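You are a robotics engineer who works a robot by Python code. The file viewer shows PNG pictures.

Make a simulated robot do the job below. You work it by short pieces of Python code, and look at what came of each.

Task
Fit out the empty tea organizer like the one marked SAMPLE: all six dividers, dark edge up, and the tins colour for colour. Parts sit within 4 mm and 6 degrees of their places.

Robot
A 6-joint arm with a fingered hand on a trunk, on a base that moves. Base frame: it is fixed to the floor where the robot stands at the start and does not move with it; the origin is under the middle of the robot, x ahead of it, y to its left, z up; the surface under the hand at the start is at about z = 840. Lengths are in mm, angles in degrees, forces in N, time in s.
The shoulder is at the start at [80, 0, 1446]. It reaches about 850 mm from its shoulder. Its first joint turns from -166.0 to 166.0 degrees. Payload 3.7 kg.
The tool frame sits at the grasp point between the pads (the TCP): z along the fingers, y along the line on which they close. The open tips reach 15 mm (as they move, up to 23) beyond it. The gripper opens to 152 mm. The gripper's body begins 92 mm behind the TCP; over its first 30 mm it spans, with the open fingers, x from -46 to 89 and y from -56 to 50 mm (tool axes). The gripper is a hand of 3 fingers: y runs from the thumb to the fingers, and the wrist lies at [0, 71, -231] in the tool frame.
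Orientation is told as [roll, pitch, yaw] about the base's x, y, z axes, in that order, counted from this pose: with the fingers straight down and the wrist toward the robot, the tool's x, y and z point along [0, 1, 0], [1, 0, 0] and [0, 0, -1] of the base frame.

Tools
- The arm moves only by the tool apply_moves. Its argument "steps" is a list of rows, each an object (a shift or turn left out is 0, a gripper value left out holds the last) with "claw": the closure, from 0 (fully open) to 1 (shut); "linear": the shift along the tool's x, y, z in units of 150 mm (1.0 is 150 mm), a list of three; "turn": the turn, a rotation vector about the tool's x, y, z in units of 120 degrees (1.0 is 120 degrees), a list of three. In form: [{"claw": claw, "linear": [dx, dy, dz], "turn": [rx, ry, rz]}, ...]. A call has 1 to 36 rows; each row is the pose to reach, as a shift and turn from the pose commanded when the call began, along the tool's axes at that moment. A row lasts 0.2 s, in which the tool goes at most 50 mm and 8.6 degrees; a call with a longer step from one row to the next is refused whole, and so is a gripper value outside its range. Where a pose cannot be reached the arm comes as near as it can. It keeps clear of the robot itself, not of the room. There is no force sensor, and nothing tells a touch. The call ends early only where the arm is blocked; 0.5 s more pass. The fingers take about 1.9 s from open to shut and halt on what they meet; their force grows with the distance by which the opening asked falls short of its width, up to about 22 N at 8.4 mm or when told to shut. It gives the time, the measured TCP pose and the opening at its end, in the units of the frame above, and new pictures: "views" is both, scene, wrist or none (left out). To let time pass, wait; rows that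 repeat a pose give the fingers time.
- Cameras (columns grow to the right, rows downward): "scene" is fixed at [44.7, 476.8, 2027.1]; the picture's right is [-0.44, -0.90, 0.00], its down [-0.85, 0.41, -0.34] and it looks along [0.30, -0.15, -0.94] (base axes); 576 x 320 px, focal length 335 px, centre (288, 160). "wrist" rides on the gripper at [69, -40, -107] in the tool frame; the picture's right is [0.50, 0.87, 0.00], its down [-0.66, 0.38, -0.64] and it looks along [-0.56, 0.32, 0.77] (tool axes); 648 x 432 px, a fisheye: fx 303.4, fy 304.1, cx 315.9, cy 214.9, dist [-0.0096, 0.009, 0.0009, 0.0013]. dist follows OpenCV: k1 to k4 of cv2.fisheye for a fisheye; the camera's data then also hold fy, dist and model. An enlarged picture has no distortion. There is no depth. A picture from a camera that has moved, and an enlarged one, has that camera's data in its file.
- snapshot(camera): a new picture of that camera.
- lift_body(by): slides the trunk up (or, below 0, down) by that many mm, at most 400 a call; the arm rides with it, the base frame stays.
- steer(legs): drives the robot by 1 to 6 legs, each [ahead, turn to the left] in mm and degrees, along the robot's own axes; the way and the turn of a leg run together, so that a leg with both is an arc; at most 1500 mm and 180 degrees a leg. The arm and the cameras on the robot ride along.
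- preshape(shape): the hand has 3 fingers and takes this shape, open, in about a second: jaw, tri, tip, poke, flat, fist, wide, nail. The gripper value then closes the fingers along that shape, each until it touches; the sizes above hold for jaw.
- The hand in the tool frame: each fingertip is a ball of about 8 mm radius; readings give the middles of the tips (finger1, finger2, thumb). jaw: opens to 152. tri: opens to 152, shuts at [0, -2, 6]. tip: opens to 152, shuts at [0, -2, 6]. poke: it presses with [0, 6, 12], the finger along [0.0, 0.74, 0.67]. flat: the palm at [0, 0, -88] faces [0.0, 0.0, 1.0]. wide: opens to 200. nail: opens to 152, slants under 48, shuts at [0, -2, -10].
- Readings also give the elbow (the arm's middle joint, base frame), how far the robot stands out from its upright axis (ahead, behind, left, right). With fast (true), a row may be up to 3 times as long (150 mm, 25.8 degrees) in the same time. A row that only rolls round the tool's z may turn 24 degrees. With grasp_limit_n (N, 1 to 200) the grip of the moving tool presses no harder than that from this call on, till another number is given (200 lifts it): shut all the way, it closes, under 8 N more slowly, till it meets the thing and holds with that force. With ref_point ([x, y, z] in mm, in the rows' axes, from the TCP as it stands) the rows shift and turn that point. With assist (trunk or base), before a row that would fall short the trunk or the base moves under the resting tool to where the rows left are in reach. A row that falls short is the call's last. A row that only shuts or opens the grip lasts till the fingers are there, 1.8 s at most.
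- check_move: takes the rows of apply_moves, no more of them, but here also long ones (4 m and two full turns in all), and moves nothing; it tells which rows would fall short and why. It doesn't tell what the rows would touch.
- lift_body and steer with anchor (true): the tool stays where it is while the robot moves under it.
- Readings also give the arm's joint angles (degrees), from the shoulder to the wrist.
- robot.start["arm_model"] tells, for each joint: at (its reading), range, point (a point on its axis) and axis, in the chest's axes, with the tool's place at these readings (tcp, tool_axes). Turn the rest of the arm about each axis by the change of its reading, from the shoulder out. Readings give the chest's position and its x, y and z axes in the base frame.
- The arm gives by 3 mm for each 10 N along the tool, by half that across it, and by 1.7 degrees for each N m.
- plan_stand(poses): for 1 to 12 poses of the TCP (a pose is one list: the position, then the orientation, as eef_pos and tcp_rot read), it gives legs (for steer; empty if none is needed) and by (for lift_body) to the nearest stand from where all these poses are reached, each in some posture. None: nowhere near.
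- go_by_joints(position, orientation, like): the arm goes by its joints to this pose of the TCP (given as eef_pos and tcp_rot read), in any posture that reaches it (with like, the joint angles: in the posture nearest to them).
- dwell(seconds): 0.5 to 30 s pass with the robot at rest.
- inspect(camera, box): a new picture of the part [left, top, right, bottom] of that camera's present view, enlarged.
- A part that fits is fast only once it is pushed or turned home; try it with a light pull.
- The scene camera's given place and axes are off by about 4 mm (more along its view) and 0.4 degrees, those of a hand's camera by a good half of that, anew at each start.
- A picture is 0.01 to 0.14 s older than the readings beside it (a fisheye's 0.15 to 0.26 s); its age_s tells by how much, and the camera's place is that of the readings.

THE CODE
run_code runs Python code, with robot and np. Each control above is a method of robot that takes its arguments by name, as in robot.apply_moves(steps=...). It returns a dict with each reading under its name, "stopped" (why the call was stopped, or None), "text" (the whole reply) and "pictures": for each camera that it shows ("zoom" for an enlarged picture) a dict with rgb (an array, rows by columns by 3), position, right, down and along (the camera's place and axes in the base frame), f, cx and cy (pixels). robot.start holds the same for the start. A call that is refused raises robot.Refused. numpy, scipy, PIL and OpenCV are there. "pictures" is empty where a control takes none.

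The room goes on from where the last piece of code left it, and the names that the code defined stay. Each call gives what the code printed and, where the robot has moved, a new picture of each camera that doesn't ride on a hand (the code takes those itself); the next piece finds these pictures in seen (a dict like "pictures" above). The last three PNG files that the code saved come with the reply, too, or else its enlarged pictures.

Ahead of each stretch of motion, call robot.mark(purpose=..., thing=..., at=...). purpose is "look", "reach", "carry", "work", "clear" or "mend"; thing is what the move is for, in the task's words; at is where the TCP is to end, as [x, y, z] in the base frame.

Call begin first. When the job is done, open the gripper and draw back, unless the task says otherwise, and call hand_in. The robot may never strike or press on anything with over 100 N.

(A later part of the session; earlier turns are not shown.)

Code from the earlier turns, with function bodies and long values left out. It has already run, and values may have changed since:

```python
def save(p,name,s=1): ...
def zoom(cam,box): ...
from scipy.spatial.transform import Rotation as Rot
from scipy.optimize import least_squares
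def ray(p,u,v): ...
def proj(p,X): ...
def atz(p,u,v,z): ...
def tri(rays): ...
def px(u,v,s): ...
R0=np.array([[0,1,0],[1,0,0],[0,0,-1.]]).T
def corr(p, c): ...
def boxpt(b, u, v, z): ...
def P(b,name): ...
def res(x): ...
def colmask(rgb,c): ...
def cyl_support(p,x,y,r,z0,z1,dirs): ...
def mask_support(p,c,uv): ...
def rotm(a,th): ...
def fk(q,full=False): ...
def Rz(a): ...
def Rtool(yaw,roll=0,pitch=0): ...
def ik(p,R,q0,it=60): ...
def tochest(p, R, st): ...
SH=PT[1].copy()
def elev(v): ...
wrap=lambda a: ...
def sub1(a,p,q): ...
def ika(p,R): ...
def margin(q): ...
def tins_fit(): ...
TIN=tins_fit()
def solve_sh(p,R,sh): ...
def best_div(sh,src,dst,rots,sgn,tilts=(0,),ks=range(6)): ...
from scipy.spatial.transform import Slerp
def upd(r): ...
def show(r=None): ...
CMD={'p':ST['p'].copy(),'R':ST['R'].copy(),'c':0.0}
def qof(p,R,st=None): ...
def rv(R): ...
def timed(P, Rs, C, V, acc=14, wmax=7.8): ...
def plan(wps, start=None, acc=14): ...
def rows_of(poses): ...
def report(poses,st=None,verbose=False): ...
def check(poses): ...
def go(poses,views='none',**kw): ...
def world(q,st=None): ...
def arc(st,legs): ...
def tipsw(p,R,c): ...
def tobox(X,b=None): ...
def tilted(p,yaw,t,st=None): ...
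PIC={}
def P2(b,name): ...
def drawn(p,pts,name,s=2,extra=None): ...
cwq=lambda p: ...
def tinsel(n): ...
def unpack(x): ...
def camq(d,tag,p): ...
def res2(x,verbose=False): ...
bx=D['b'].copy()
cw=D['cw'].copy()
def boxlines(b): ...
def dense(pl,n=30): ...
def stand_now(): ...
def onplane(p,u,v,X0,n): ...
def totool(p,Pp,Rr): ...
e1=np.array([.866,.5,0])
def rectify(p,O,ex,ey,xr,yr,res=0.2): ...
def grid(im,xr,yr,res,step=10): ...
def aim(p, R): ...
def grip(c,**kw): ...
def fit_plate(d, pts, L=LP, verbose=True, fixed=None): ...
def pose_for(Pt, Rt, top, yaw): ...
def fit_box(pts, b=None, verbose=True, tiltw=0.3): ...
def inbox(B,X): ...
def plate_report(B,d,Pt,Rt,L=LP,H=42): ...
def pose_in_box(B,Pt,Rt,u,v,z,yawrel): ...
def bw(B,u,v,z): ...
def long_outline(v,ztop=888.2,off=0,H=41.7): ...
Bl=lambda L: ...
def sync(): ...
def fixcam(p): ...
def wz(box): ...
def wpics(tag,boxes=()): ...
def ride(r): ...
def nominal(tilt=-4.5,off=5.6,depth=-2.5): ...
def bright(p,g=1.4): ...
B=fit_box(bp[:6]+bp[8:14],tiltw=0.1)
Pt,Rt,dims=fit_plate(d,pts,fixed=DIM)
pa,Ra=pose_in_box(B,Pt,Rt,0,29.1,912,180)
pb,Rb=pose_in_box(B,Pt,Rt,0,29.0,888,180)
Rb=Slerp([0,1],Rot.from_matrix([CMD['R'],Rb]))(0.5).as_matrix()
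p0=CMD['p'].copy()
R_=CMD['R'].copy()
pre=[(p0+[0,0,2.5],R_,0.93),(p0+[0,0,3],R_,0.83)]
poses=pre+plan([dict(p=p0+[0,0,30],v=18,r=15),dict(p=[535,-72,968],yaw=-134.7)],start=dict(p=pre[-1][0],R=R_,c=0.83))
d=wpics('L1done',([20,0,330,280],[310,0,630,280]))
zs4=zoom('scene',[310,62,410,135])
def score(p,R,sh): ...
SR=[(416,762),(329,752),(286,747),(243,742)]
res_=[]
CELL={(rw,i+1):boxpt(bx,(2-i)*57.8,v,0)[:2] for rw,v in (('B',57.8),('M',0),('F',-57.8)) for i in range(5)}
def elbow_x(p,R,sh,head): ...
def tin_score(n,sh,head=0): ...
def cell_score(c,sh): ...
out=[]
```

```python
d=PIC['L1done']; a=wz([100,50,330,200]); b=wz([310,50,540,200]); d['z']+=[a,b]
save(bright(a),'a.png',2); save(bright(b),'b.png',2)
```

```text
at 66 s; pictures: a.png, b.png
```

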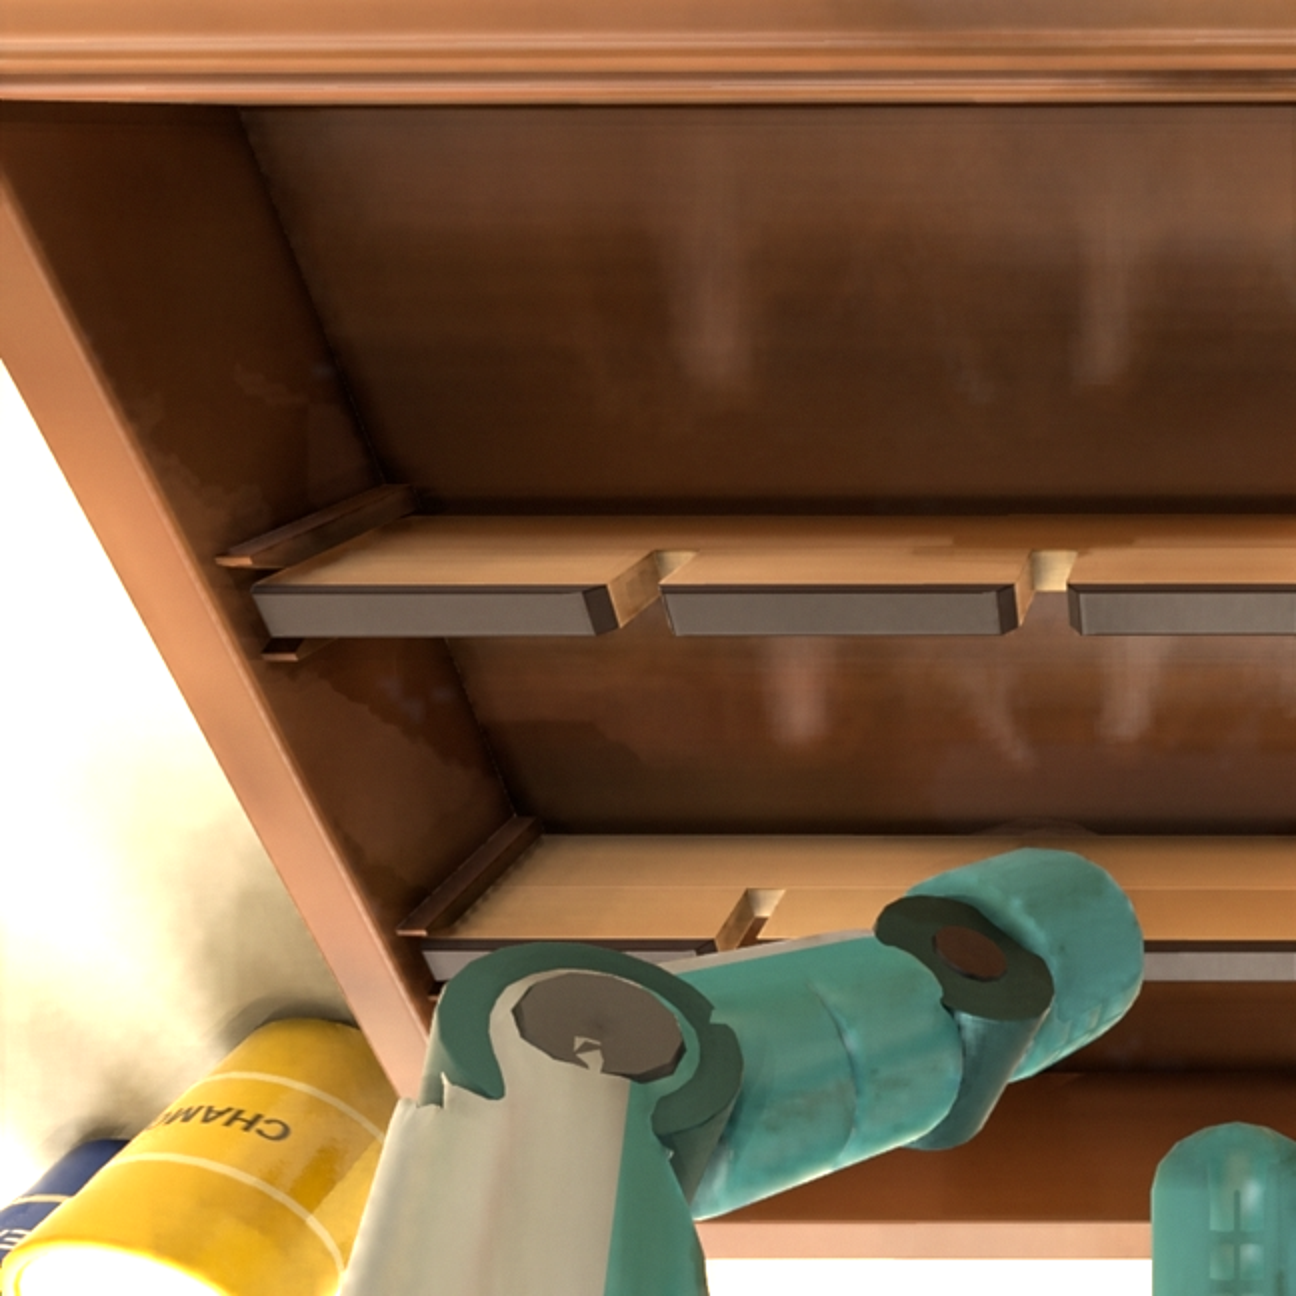

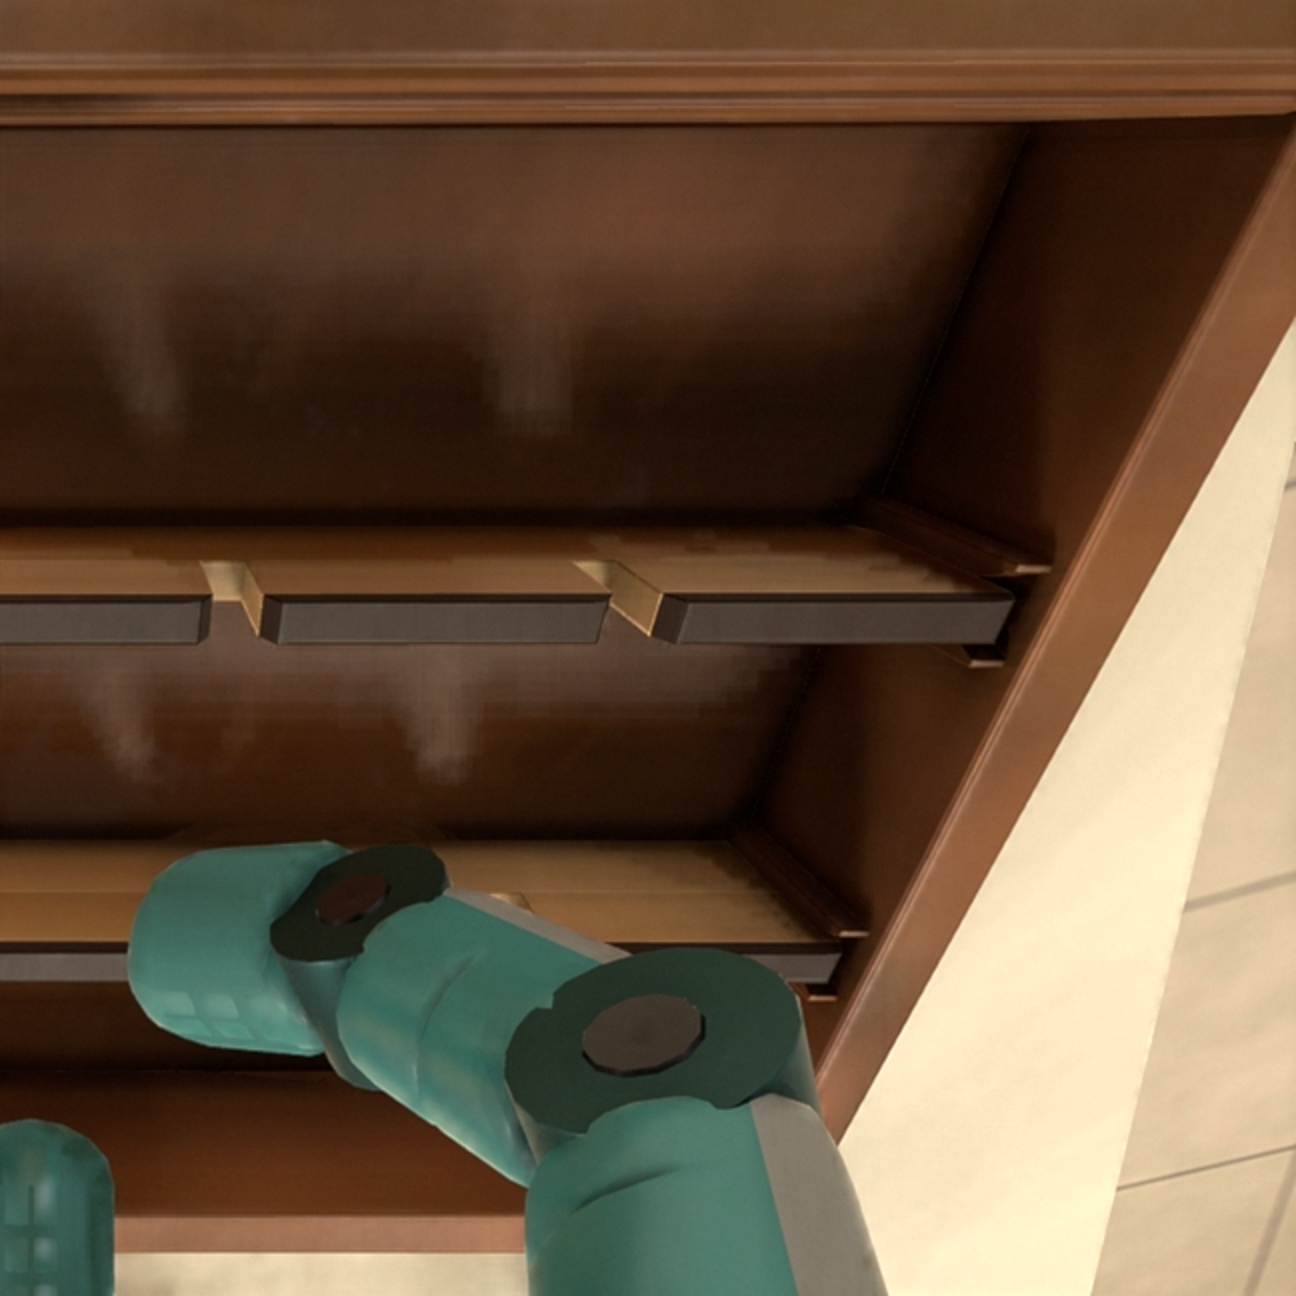

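```python
bp=[(a,'rLBBw',216,561),(a,'rLBBi',250,561),(a,'rLBFw',263,656),(a,'rLBFi',296,656),(a,'rLFBw',397,933),(a,'rLFBi',425,933),
(b,'rRBBi',1017,569),(b,'rRBBw',1052,569),(b,'rRBFi',971,663),(b,'rRBFw',1003,663),(b,'rRFBi',841,934),(b,'rRFBw',868,934),(b,'rRFFi',808,997),(b,'rRFFw',836,997)]
B=fit_box(bp,tiltw=0.15)
def onz(B,p,u,v,z): return inbox(B,onplane(corr(p,cw),*px(u,v,2),bw(B,0,0,z),B[1][:,2]))[0]
def onv(B,p,u,v,vv): return inbox(B,onplane(corr(p,cw),*px(u,v,2),bw(B,0,vv,890),B[1][:,0]))[0]
for z in (887,888.2):
    print(z)
    for nm,p,u,v in [('back l',a,252,594),('back l f',a,273,637),('back r',b,1014,600),('back r f',b,995,642),('front l',a,422,951),('front r',b,841,953),('s1',a,583,593),('s1',a,664,594),('s2',a,996,593),('s2',a,1078,593),('s3',b,201,601),('s3',b,283,601),('s4',b,606,601),('s4',b,688,601)]:
        print(' ',nm,onz(B,p,u,v,z))
print(onv(B,a,654,550,31.8),onv(B,a,697,550,31.8),onv(B,a,747,889,-26),onv(B,a,786,889,-26),onv(B,a,600,834,-26))
print(arc(stand_now(),[[192,-44]]))
```

```text
box offset [ 0.38 -1.96  0.65  0.01  0.04  0.04] res [ 0.  -0.5 -0.6 -0.5  0.4  0.7 -0.5  0.7  0.7 -0.1  0.2 -0.2  0.7 -0.3 -0.7 -0.3  0.5  0.4 -0.2  0.4 -0.1 -0.5 -0.4 -0.5  0.7  0.4 -0.6  0.4  0.   0.2]
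887
  back l [141.43  29.8  887.  ]
  back l f [141.38  23.89 887.  ]
  back r [-141.26   30.04  887.  ]
  back r f [-141.51   24.15  887.  ]
  front l [141.66 -28.43 887.  ]
  front r [-141.41  -28.85  887.  ]
  s1 [ 94.32  29.88 887.  ]
  s1 [ 82.86  29.73 887.  ]
  s2 [ 35.68  29.8  887.  ]
  s2 [ 24.05  29.79 887.  ]
  s3 [-23.22  30.06 887.  ]
  s3 [-35.15  30.04 887.  ]
  s4 [-82.09  29.98 887.  ]
  s4 [-94.    29.97 887.  ]
888.2
  back l [140.53  30.14 888.2 ]
  back l f [140.48  24.26 888.2 ]
  back r [-140.33   30.38  888.2 ]
  back r f [-140.58   24.52  888.2 ]
  front l [140.76 -27.72 888.2 ]
  front r [-140.48  -28.14  888.2 ]
  s1 [ 93.72  30.21 888.2 ]
  s1 [ 82.33  30.06 888.2 ]
  s2 [ 35.46  30.14 888.2 ]
  s2 [ 23.9   30.12 888.2 ]
  s3 [-23.06  30.39 888.2 ]
  s3 [-34.91  30.37 888.2 ]
  s4 [-81.55  30.32 888.2 ]
  s4 [-93.38  30.3  888.2 ]
[ 89.07  31.8  871.98] [ 82.59  31.8  872.01] [ 90.42 -26.   869.36] [ 83.32 -26.   869.38] [126.04 -26.   846.79]
(np.float64(133.46044263823185), np.float64(208.19476372409892), np.float64(51.065784137590356), np.float64(1386.7))
at 66 s; pictures: none, as the robot has not moved
```

```python
robot.mark(purpose='reach',thing='first short divider',at=[410,762,881])
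r=robot.steer(legs=[[192,-44]]); ride(r)
Rs=np.stack([np.cross(e1,[0,0,-1.]),e1,[0,0,-1.]],1); Rs/=np.linalg.norm(Rs,axis=0)
def nominalS(tilt=-4.5,off=5.6,depth=-2.5): return Rs[:,1]*off+[0,0,depth], Rs@Rot.from_rotvec(np.radians([tilt,0,0])).as_matrix()
PgS,RgS=nominalS()
pg,Rg_=pose_for(PgS,RgS,[415.3,762,884],6.8); print(pg,Rot.from_matrix(Rg_@R0.T).as_euler('xyz',degrees=True))
poses=plan([dict(p=[470,60,965],yaw=-165,r=110),dict(p=[470,480,965],yaw=-97,r=110),dict(p=pg+[0,-5,70],R=Rg_,r=25),dict(p=pg+[0,0,36],v=20)])
report(poses,verbose=True); check(poses)
```

```text
t 68.7 pos [383.4, -190.7, 967.4] rot [0.2, 0.1, -179.7] w 26.9 stopped None
 q [124.5, 33.9, 0.0, 80.1, 39.1, -99.0, 116.8] base [133.3, 205.3, 49.9] chest [134.1, 204.1, 1386.1]
 tips [[18.6, 10.9, 5.9], [-19.0, 11.4, 5.8], [0.3, -20.7, 5.6]]
sync: shift [-151.6 -118.1   -0.9] [  0.04  -0.25 -44.97] meas-cmd [ 0.  -0.6  0.3] [-0.14  0.14 -0.03] fit 0.8
[409.95 761.36 881.07] [  3.9   -2.25 -53.28]
[ 387. -180.  967.] [   0.    0. -179.] 0.83 [ 124.   33.   83.   39. -100.  118.]
[ 395. -158.  967.] [   0.    0. -178.] 0.83 [ 122.   30.   88.   39. -101.  119.]
[ 407. -123.  967.] [   0.    0. -176.] 0.83 [ 119.   25.   95.   39. -103.  122.]
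[421. -80. 966.] [   0.    0. -173.] 0.83 [ 115.   21.  103.   39. -105.  125.]
[436. -38. 966.] [   0.    0. -171.] 0.83 [ 110.   17.  110.   39. -106.  128.]
[449.   5. 966.] [   0.    0. -168.] 0.83 [ 105.   13.  116.   38. -106.  131.]
[459.  49. 965.] [   0.    0. -163.] 0.83 [  99.    9.  121.   38. -107.  133.]
[466.  93. 965.] [   0.    0. -158.] 0.83 [  93.    6.  125.   37. -107.  135.]
[469. 138. 965.] [   0.    0. -152.] 0.83 [  86.    3.  128.   37. -107.  135.]
[470. 183. 965.] [   0.    0. -145.] 0.83 [  79.    1.  131.   37. -108.  136.]
[470. 228. 965.] [   0.    0. -138.] 0.83 [  70.   -1.  133.   37. -107.  137.]
[470. 272. 965.] [   0.    0. -131.] 0.83 [  61.   -1.  134.   36. -107.  138.]
[470. 317. 965.] [   0.    0. -123.] 0.83 [  52.   -1.  134.   35. -106.  139.]
[470. 362. 965.] [   0.    0. -116.] 0.83 [  43.    1.  132.   34. -105.  140.]
[469. 407. 965.] [   0.   -0. -109.] 0.83 [  34.    3.  129.   33. -104.  141.]
[467. 452. 964.] [   0.   -0. -102.] 0.83 [  26.    6.  125.   32. -103.  141.]
[462. 496. 963.] [  1.  -0. -95.] 0.83 [  19.    9.  120.   32. -101.  140.]
[456. 541. 962.] [  1.  -1. -87.] 0.83 [  13.   13.  115.   31. -100.  138.]
[447. 585. 960.] [  1.  -1. -80.] 0.83 [  7.  17. 108.  31. -98. 135.]
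[438. 628. 958.] [  2.  -1. -74.] 0.83 [  1.  21. 101.  31. -96. 132.]
[428. 672. 955.] [  3.  -2. -67.] 0.83 [ -3.  26.  92.  32. -94. 128.]
[419. 716. 953.] [  3.  -2. -60.] 0.83 [ -7.  32.  81.  32. -91. 122.]
[412. 750. 946.] [  4.  -2. -54.] 0.83 [-10.  37.  71.  33. -87. 117.]
[410. 760. 927.] [  4.  -2. -53.] 0.83 [-10.  38.  64.  33. -83. 114.]
[410. 761. 917.] [  4.  -2. -53.] 0.83 [-10.  38.  61.  33. -81. 112.]
rows 25 joint margins [ 40.  65.  13. 125.   7.  31.] max step 10.8
every row is in reach
fingertips at the last pose, as now bent (base frame): [[432.0, 764.0, 913.0], [402.0, 741.0, 911.0], [398.0, 778.0, 911.0]]
at 69 s; pictures: scene
```

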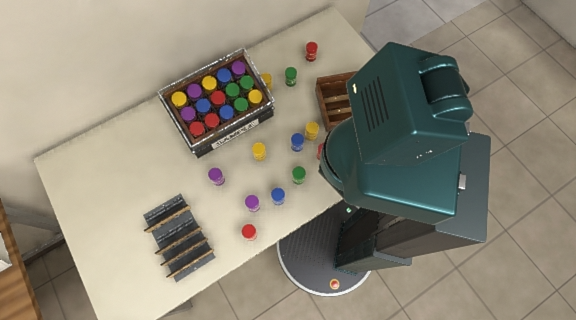

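```python
r=go(poses)
d=wpics('S1pre',([130,0,560,330],))
save(d['full'],'a.png',2); save(d['z'][0],'b.png',2)
```

```text
err [-0.7  2.9 -2.2] [ 0.02 -0.11 -0.02]
t 74.3 pos [409.3, 764.3, 914.9] rot [4.0, -2.3, -53.3] w 26.9 stopped None
 q [-10.5, 38.6, 0.0, 60.4, 33.1, -80.2, 112.1] base [133.2, 205.2, 49.9] chest [133.4, 204.5, 1386.8]
 tips [[18.6, 10.9, 5.9], [-19.0, 11.4, 5.8], [0.3, -20.7, 5.6]]
at 74 s; pictures: scene, a.png, b.png
```

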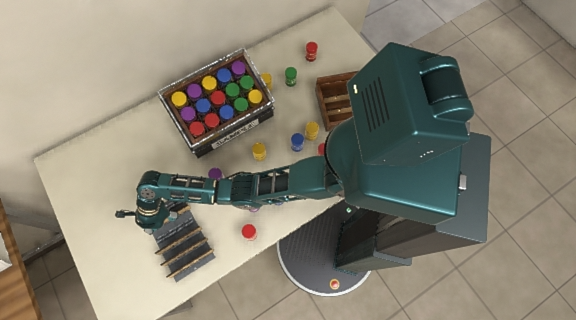

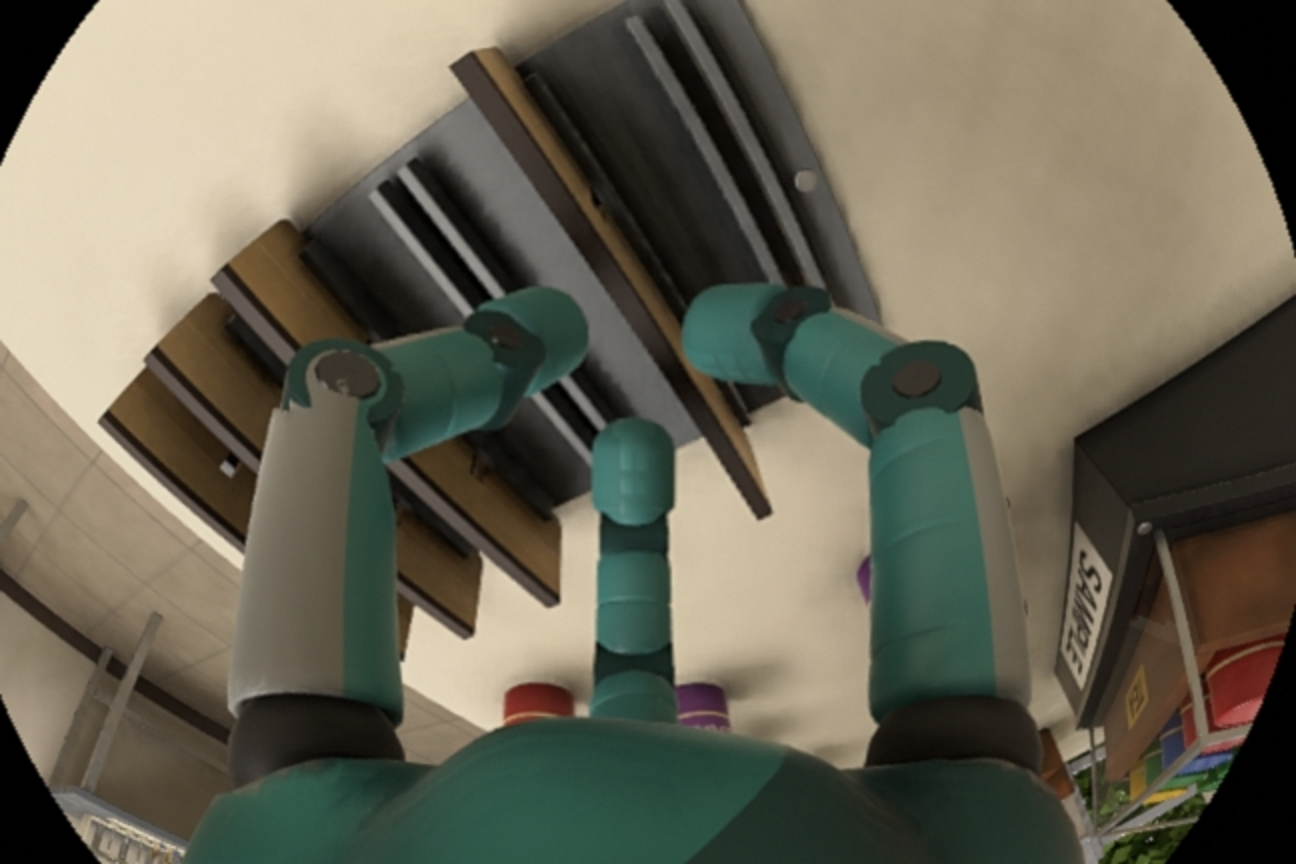

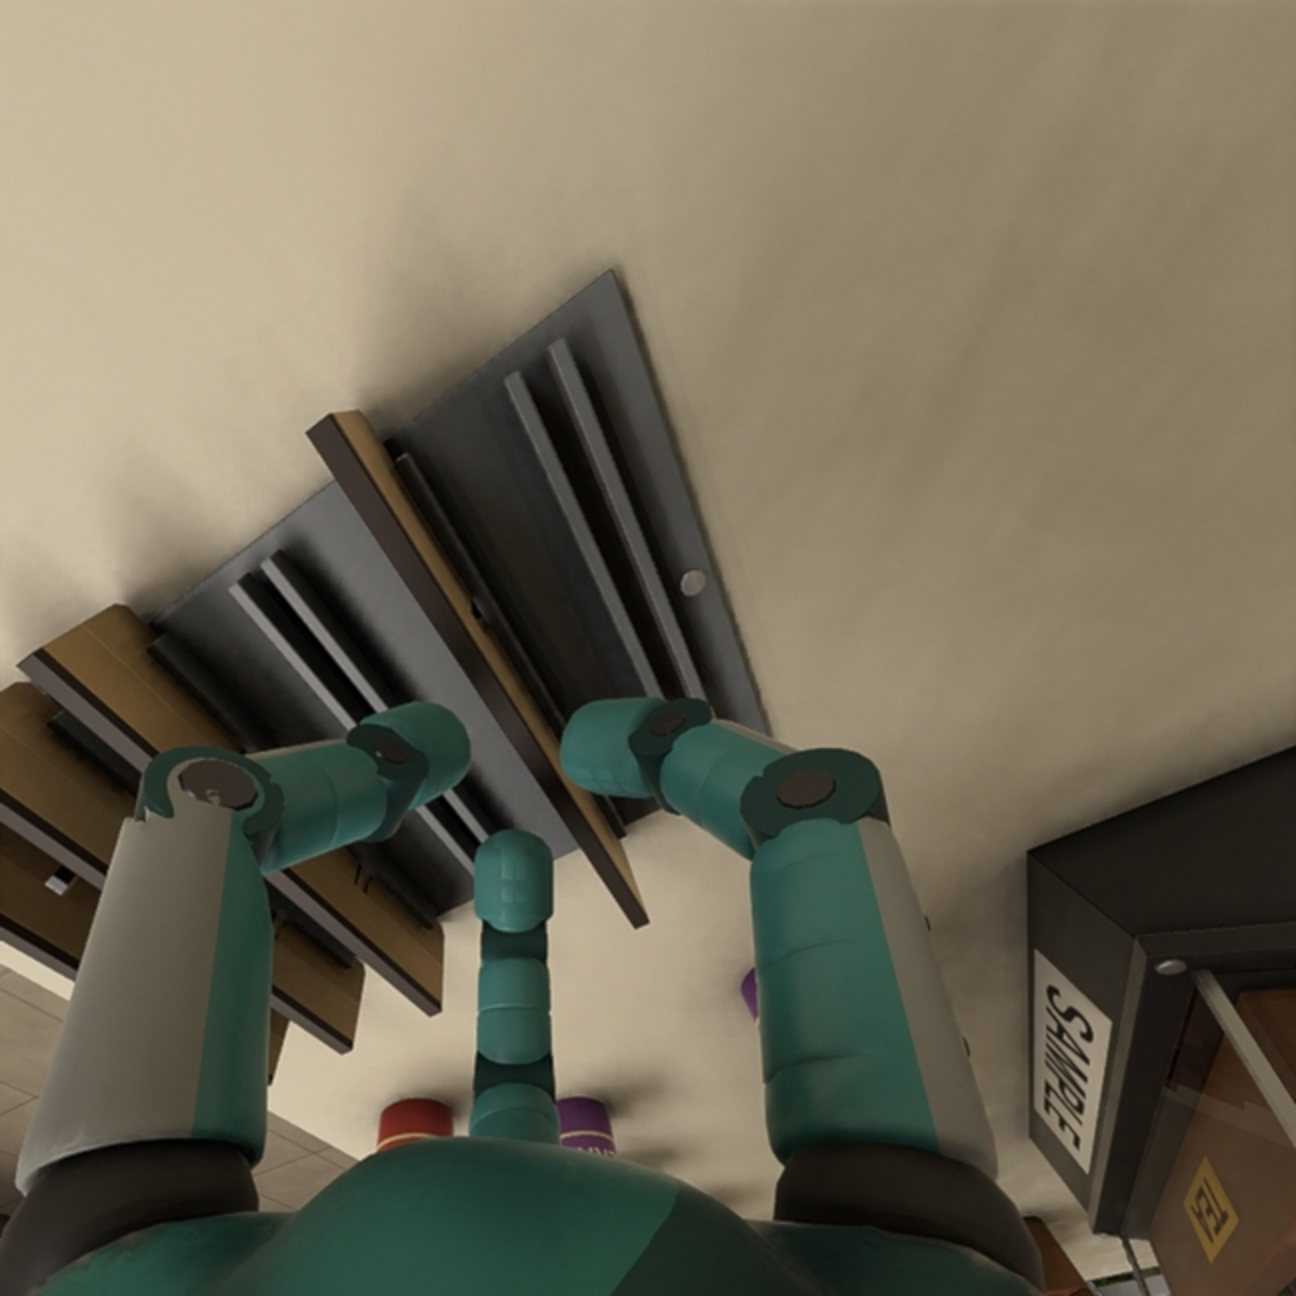

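```python
LS=166.3
def top_from_corners(p,c4,L=LS):
    q=corr(p,cw)
    def at(z):
        X=np.array([atz(q,*px(u,v,2),z) for u,v in c4]); return X[:2].mean(0),X[2:].mean(0),X
    z=least_squares(lambda z:[np.linalg.norm(at(z[0])[0]-at(z[0])[1])-L],[884.]).x[0]
    l,r_,X=at(z); yaw=np.degrees(np.arctan2(-(l-r_)[0],(l-r_)[1])); print('mid',(l+r_)/2,'yaw',round(yaw,2),'t',np.linalg.norm(X[0]-X[1]).round(1),np.linalg.norm(X[2]-X[3]).round(1))
    return (l+r_)/2,yaw
top,yw=top_from_corners(d['z'][0],[(306,433),(331,416),(636,928),(649,921)])
q_=corr(d['z'][0],cw); print([atz(q_,*px(u,v,2),top[2]).round(1) for u,v in [(18,664),(33,653),(430,1016),(441,1010)]])
```

```text
mid [416.08 760.35 884.83] yaw 6.99 t 6.0 5.3
[array([315.6, 832.3, 884.8]), array([320.8, 832.8, 884.8]), array([335.8, 666.9, 884.8]), array([341.3, 668.2, 884.8])]
at 74 s; pictures: none, as the robot has not moved
```

```python
def pick_short(top,yw,tag):
    pg,Rg_=pose_for(PgS,RgS,top,yw)
    poses=plan([dict(p=pg+[0,0,20],R=Rg_,v=14,r=5),dict(p=pg,v=12)])+[(pg,Rg_,1.0)]
    report(poses); r=go(poses)
    d=wpics(tag+'grip'); return d
d=pick_short(top,6.9,'S1'); save(d['full'],'a.png',1.5)
robot.mark(purpose='carry',thing='first short divider',at=[510,-150,890])
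p0=CMD['p'].copy()
poses=plan([dict(p=p0+[0,0,18],v=9,r=4),dict(p=p0+[0,0,60],v=30,r=20),dict(p=p0+[4,-14,84],v=30)])
report(poses); r=go(poses)
d=wpics('S1up',([190,0,380,180],[300,150,460,320]))
save(d['z'][0],'b.png',2); save(d['z'][1],'c.png',2)
```

```text
rows 5 joint margins [154.  86.  51. 130.  35.  61.] max step 2.4
err [-0.   0.6 -0. ] [ 0.02 -0.11 -0.12]
t 76.7 pos [410.7, 760.3, 881.9] rot [4.0, -2.3, -53.3] w 0.0 stopped None
 q [-10.3, 38.7, 0.0, 52.7, 34.1, -74.1, 107.6] base [133.2, 205.2, 49.9] chest [133.4, 204.5, 1386.8]
 tips [[15.4, 8.4, 7.3], [-8.4, 3.8, 7.8], [-0.4, -6.9, 8.0]]
rows 6 joint margins [154.  86.  53. 130.  24.  55.] max step 5.5
err [-0.3  0.9  0.5] [ 0.16 -0.13 -0.22]
t 78.3 pos [414.4, 746.6, 966.4] rot [4.1, -2.2, -53.4] w 0.8 stopped None
 q [-9.0, 37.4, 0.0, 73.6, 33.1, -91.0, 117.5] base [133.2, 205.2, 49.9] chest [133.7, 204.4, 1386.8]
 tips [[11.3, 6.8, 6.1], [-6.1, 3.9, 6.5], [0.9, -5.8, 5.9]]
at 78 s; pictures: scene, a.png, b.png, c.png
```

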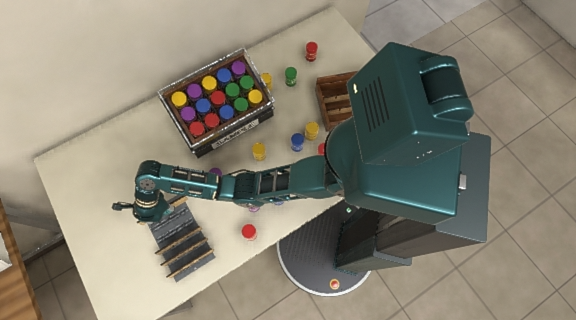

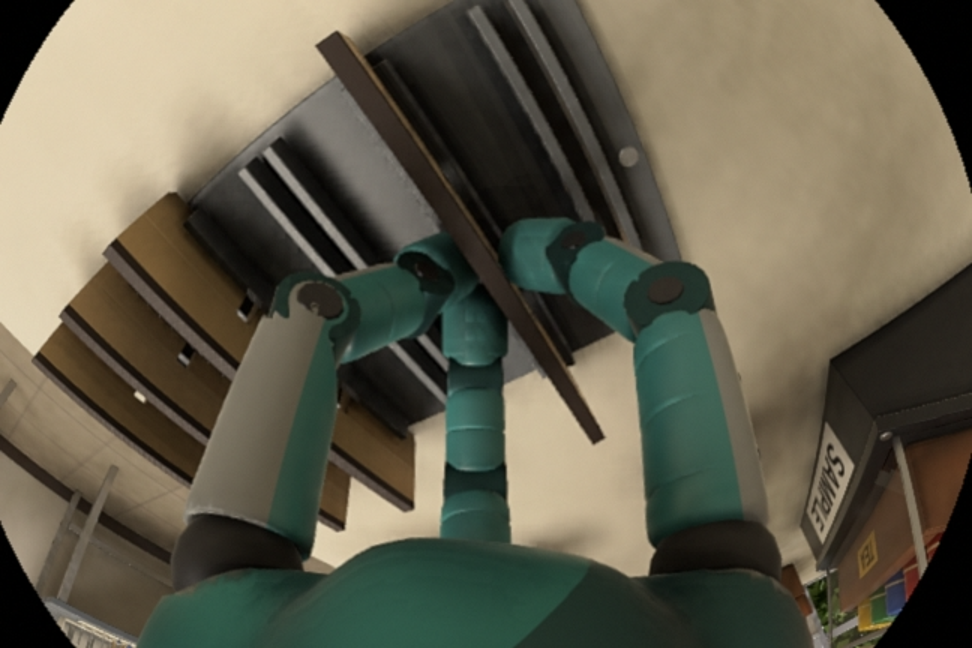

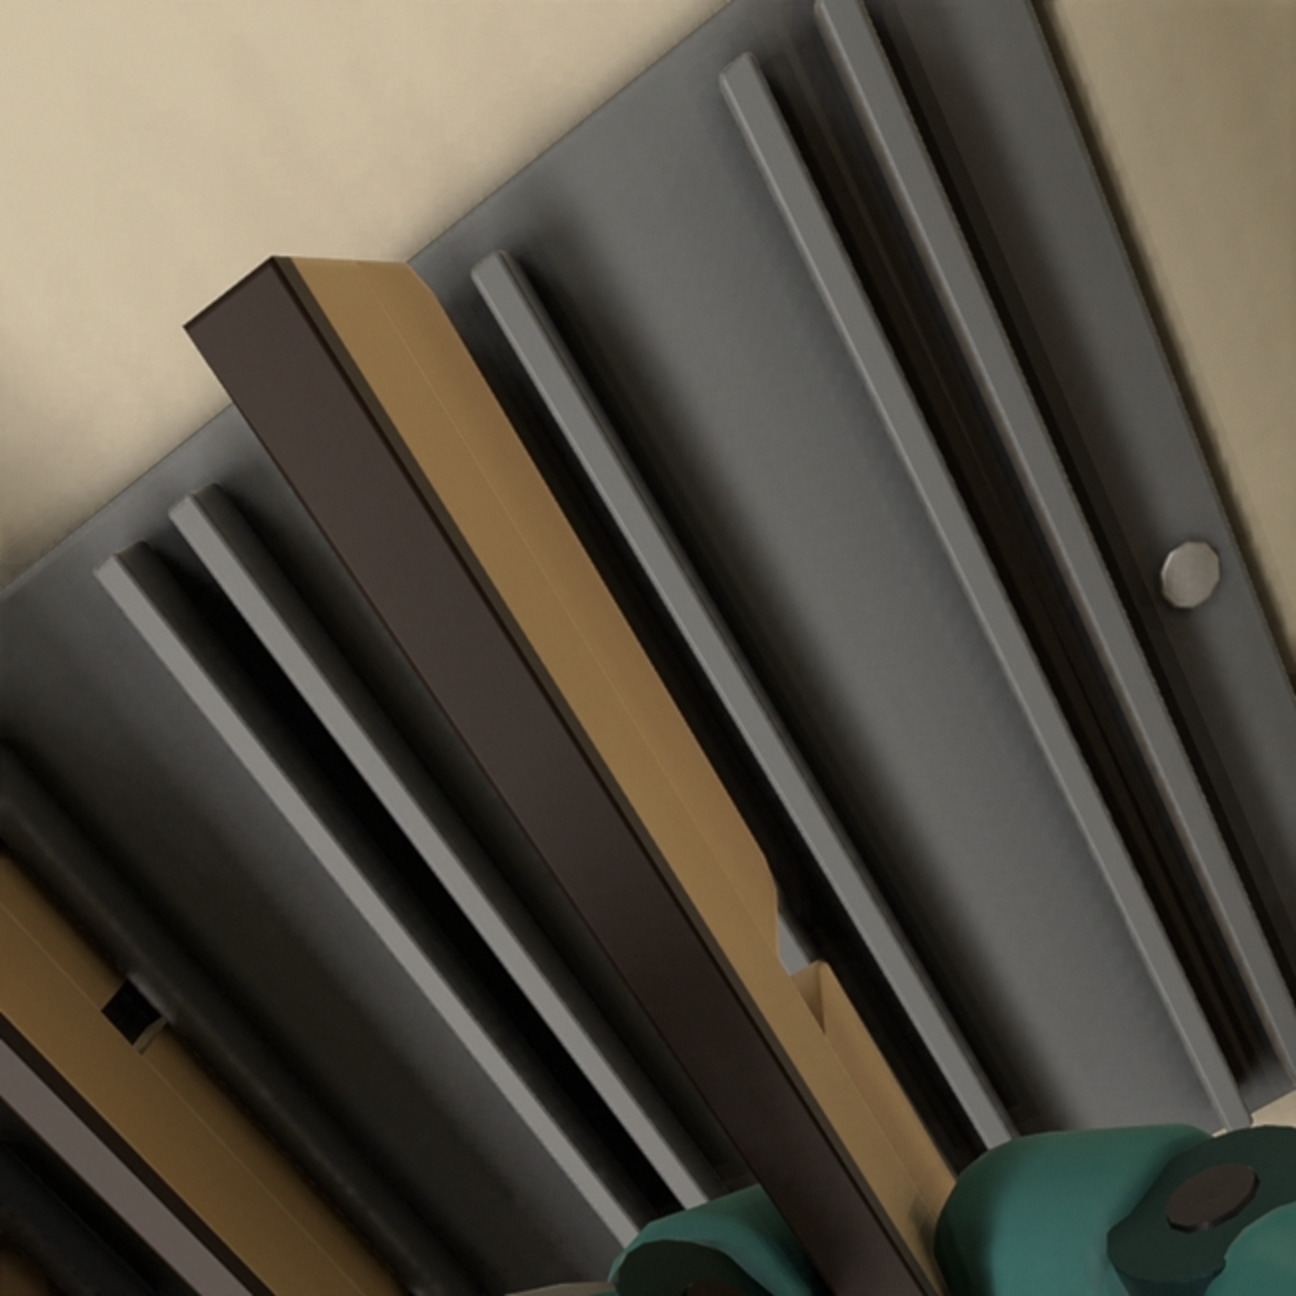

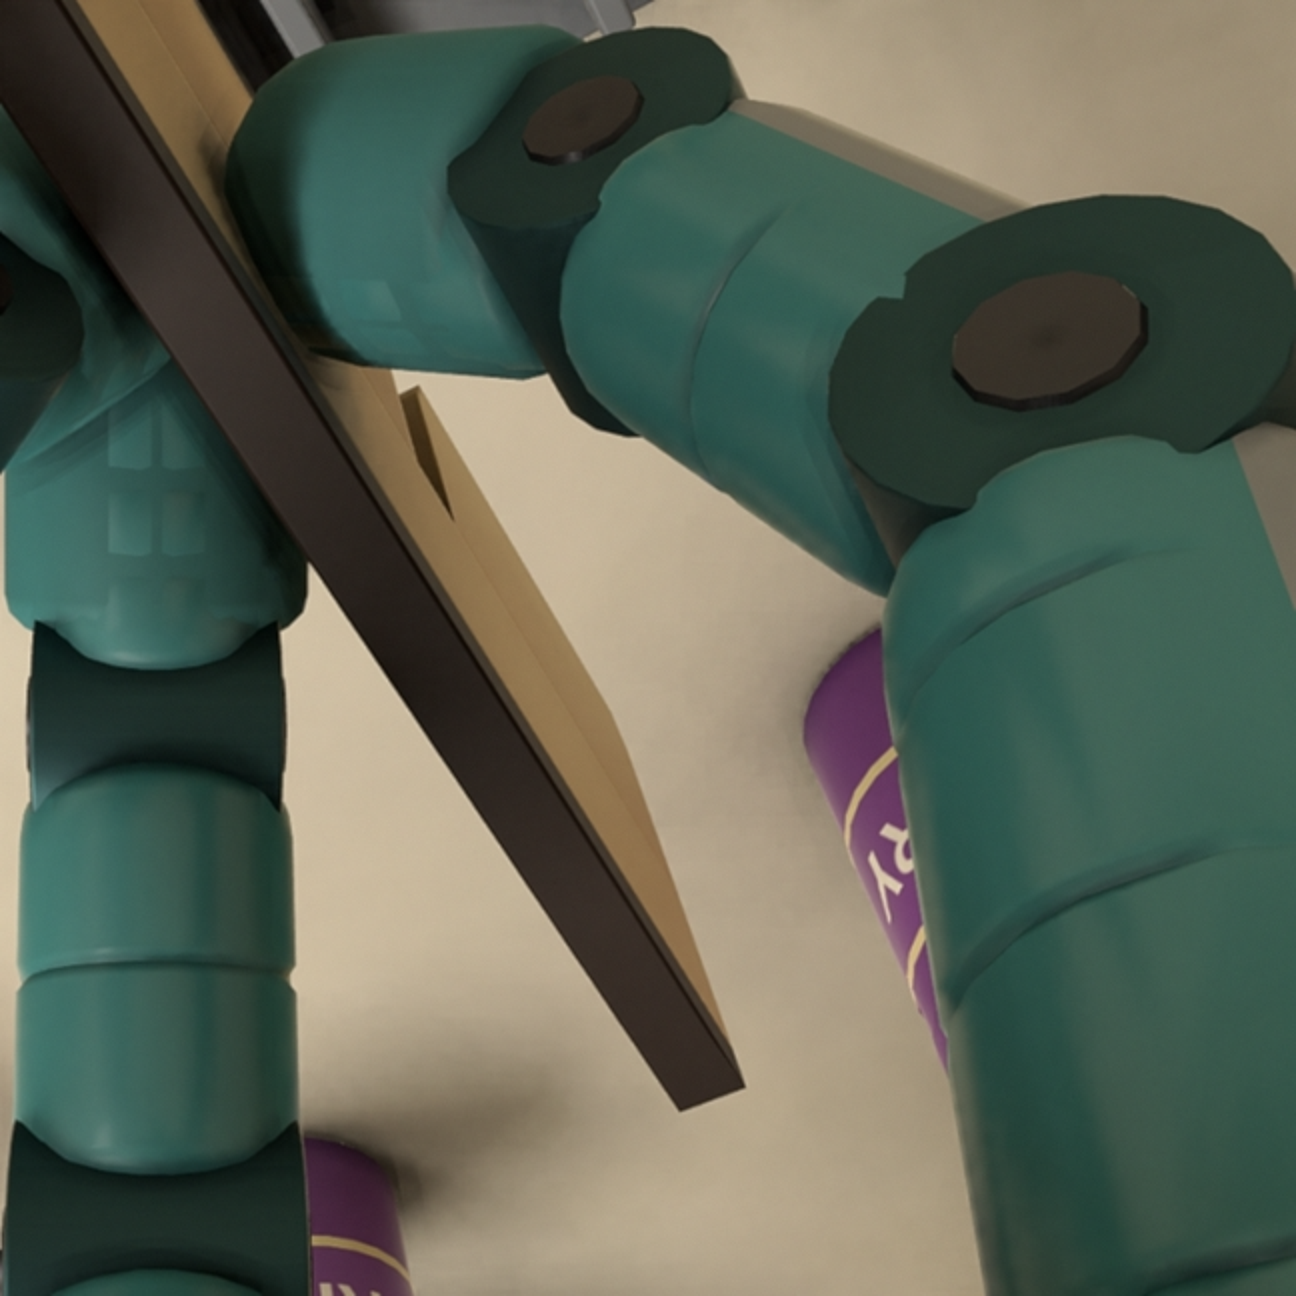

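```python
TS=5.8;HS=41.7;HM=20.5
SP={'n-':[-LS/2,-TS/2,0],'n+':[-LS/2,TS/2,0],'f-':[LS/2,-TS/2,0],'f+':[LS/2,TS/2,0],'nce':[-LS/2,TS/2,-HS+3.1],'ncb':[-LS/2+2.35,TS/2,-HS],'fcb':[LS/2-2.35,TS/2,-HS],'fce':[LS/2,TS/2,-HS+3.1],
'ns_c':[-28.9+3.45,TS/2,-HM],'fs_c':[28.9+3.45,TS/2,-HM],'ns_b':[-28.9-5.7,TS/2,-HS],'ns_b2':[-28.9+5.7,TS/2,-HS],'fs_b':[28.9+5.7,TS/2,-HS]}
def short_outline(y=TS/2):
    pts=[(-LS/2,0),(LS/2,0),(LS/2,-HS+3.1),(LS/2-2.35,-HS)]
    for c in (28.9,-28.9): pts+=[(c+5.7,-HS),(c+3.45,-HS+3),(c+3.45,-HM),(c-3.45,-HM),(c-3.45,-HS+3),(c-5.7,-HS)]
    pts+=[(-LS/2+2.35,-HS),(-LS/2,-HS+3.1),(-LS/2,0)]
    return [np.array([(x,y,z) for x,z in pts]),np.array([SP['n+'],SP['n-'],SP['f-'],SP['f+']])]
def fit_short(d,pts,verbose=True):
    def f(x):
        Rm=Rs@Rot.from_rotvec(np.radians(x[3:6])).as_matrix(); r=[]
        for p,n,u,v in pts:
            q=totool(corr(p,cw),d['p'],d['R']); r+=list(proj(q,x[:3]+Rm@np.array(SP[n]))[0]-px(u,v,2))
        return np.array(r)
    s=least_squares(f,np.zeros(6),loss='soft_l1'); x=s.x
    if verbose: print('plate in hand',(x[:3]@Rs).round(2),x[3:].round(2),'res',s.fun.round(1),'sd',np.sqrt(np.diag(np.linalg.inv(s.jac.T@s.jac))).round(2))
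    return x[:3],Rs@Rot.from_rotvec(np.radians(x[3:6])).as_matrix()
d=PIC['S1up']; a,b=d['z']
pts=[(a,'n-',184,327),(a,'n+',274,257),(a,'nce',410,263),(a,'ncb',437,294),(a,'ns_c',824,1031),(a,'ns_b',766,856),(a,'ns_b2',826,962),(b,'f-',680,1111),(b,'f+',745,1087),(b,'fcb',613,715),(b,'fs_c',453,520),(b,'fs_b',420,386)]
Pt,Rt=fit_short(d,pts)
def held(d,Pt,Rt): return [dense(d['p']+(Pt+L@Rt.T)@d['R'].T,4) for L in short_outline()]
drawn(corr(a,cw),held(d,Pt,Rt),'a.png'); drawn(corr(b,cw),held(d,Pt,Rt),'b.png')
```

```text
plate in hand [0.38 7.14 2.17] [-3.88 -0.98 -0.8 ] res [ 1.5 -1.6 -1.3 -0.4 -1.1 -0.5 -0.4  1.6 -0.1  0.8  0.1  0.9  2.3  2.5 -1.6 -5.9 -1.8 -5.6  2.   0.8  0.5  0.   2.   1.3] sd [0.11 0.14 0.22 0.25 0.19 0.09]
at 78 s; pictures: a.png, b.png
```

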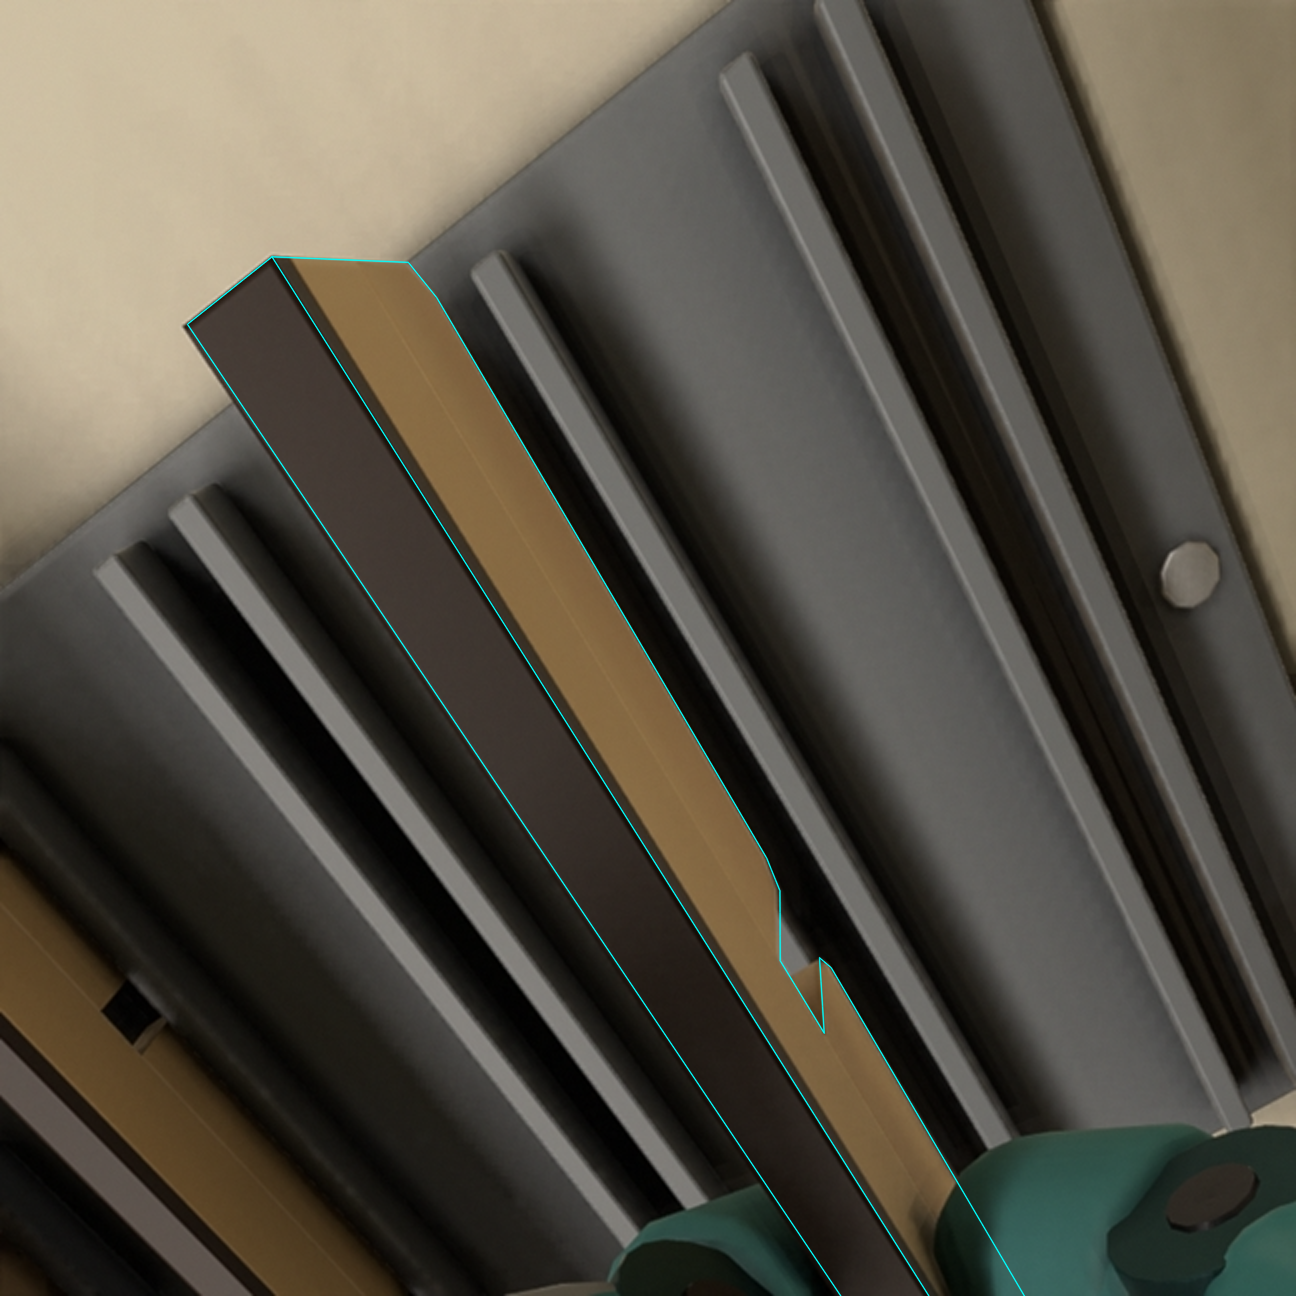

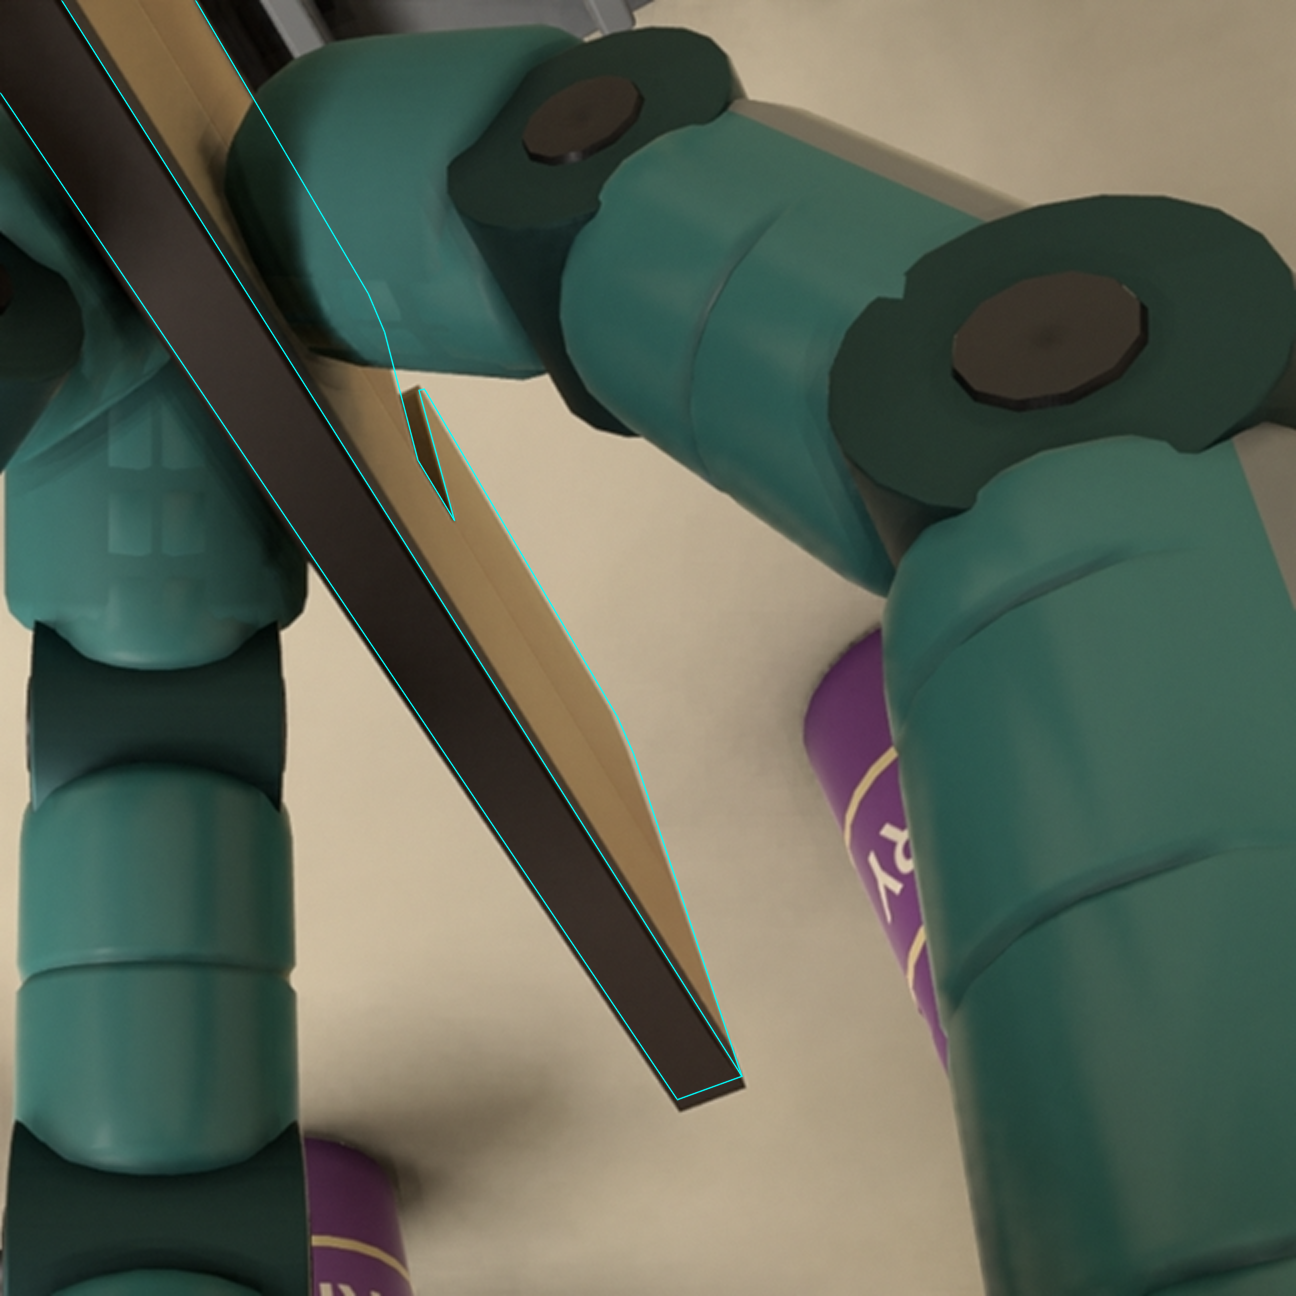

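```python
def mkSP(H,Hm,pit,t,cx_=2.35,cz=3.1,sw=3.45,so=5.7):
    return {'n-':[-LS/2,-t/2,0],'n+':[-LS/2,t/2,0],'f-':[LS/2,-t/2,0],'f+':[LS/2,t/2,0],'nce':[-LS/2,t/2,-H+cz],'ncb':[-LS/2+cx_,t/2,-H],'fcb':[LS/2-cx_,t/2,-H],'fce':[LS/2,t/2,-H+cz],
'ns_c':[-pit+sw,t/2,-Hm],'fs_c':[pit+sw,t/2,-Hm],'ns_b':[-pit-so,t/2,-H],'ns_b2':[-pit+so,t/2,-H],'fs_b':[pit+so,t/2,-H]}
def f(x):
    S_=mkSP(*x[6:]); Rm=Rs@Rot.from_rotvec(np.radians(x[3:6])).as_matrix(); r=[]
    for p,n,u,v in pts:
        q=totool(corr(p,cw),d['p'],d['R']); r+=list(proj(q,x[:3]+Rm@np.array(S_[n]))[0]-px(u,v,2))
    return np.r_[r,(x[10:]-[2.35,3.1,3.45,5.7])*3]
s=least_squares(f,np.r_[np.zeros(6),41.7,20.5,28.9,5.8,2.35,3.1,3.45,5.7],loss='soft_l1'); print(s.x[:3]@Rs,s.x[3:],s.fun.round(1),np.sqrt(np.diag(np.linalg.inv(s.jac.T@s.jac))))
```

```text
[0.61 7.33 3.45] [-4.35 -0.76 -0.96 43.61 22.19 29.15  5.95  2.09  3.12  3.48  5.5 ] [ 0.4 -0.2 -0.4 -0.1  0.1  0.  -0.5  0.3 -0.  -0.4 -0.2  0.5  0.7  0.2 -0.7  0.2  0.1 -0.  -0.2 -0.6  0.6  0.1  0.2  0.1 -0.8  0.1  0.1 -0.6] [0.07 0.12 0.24 0.17 0.17 0.06 0.28 0.47 0.11 0.14 0.14 0.32 0.24 0.13]
at 78 s; pictures: none, as the robot has not moved
```

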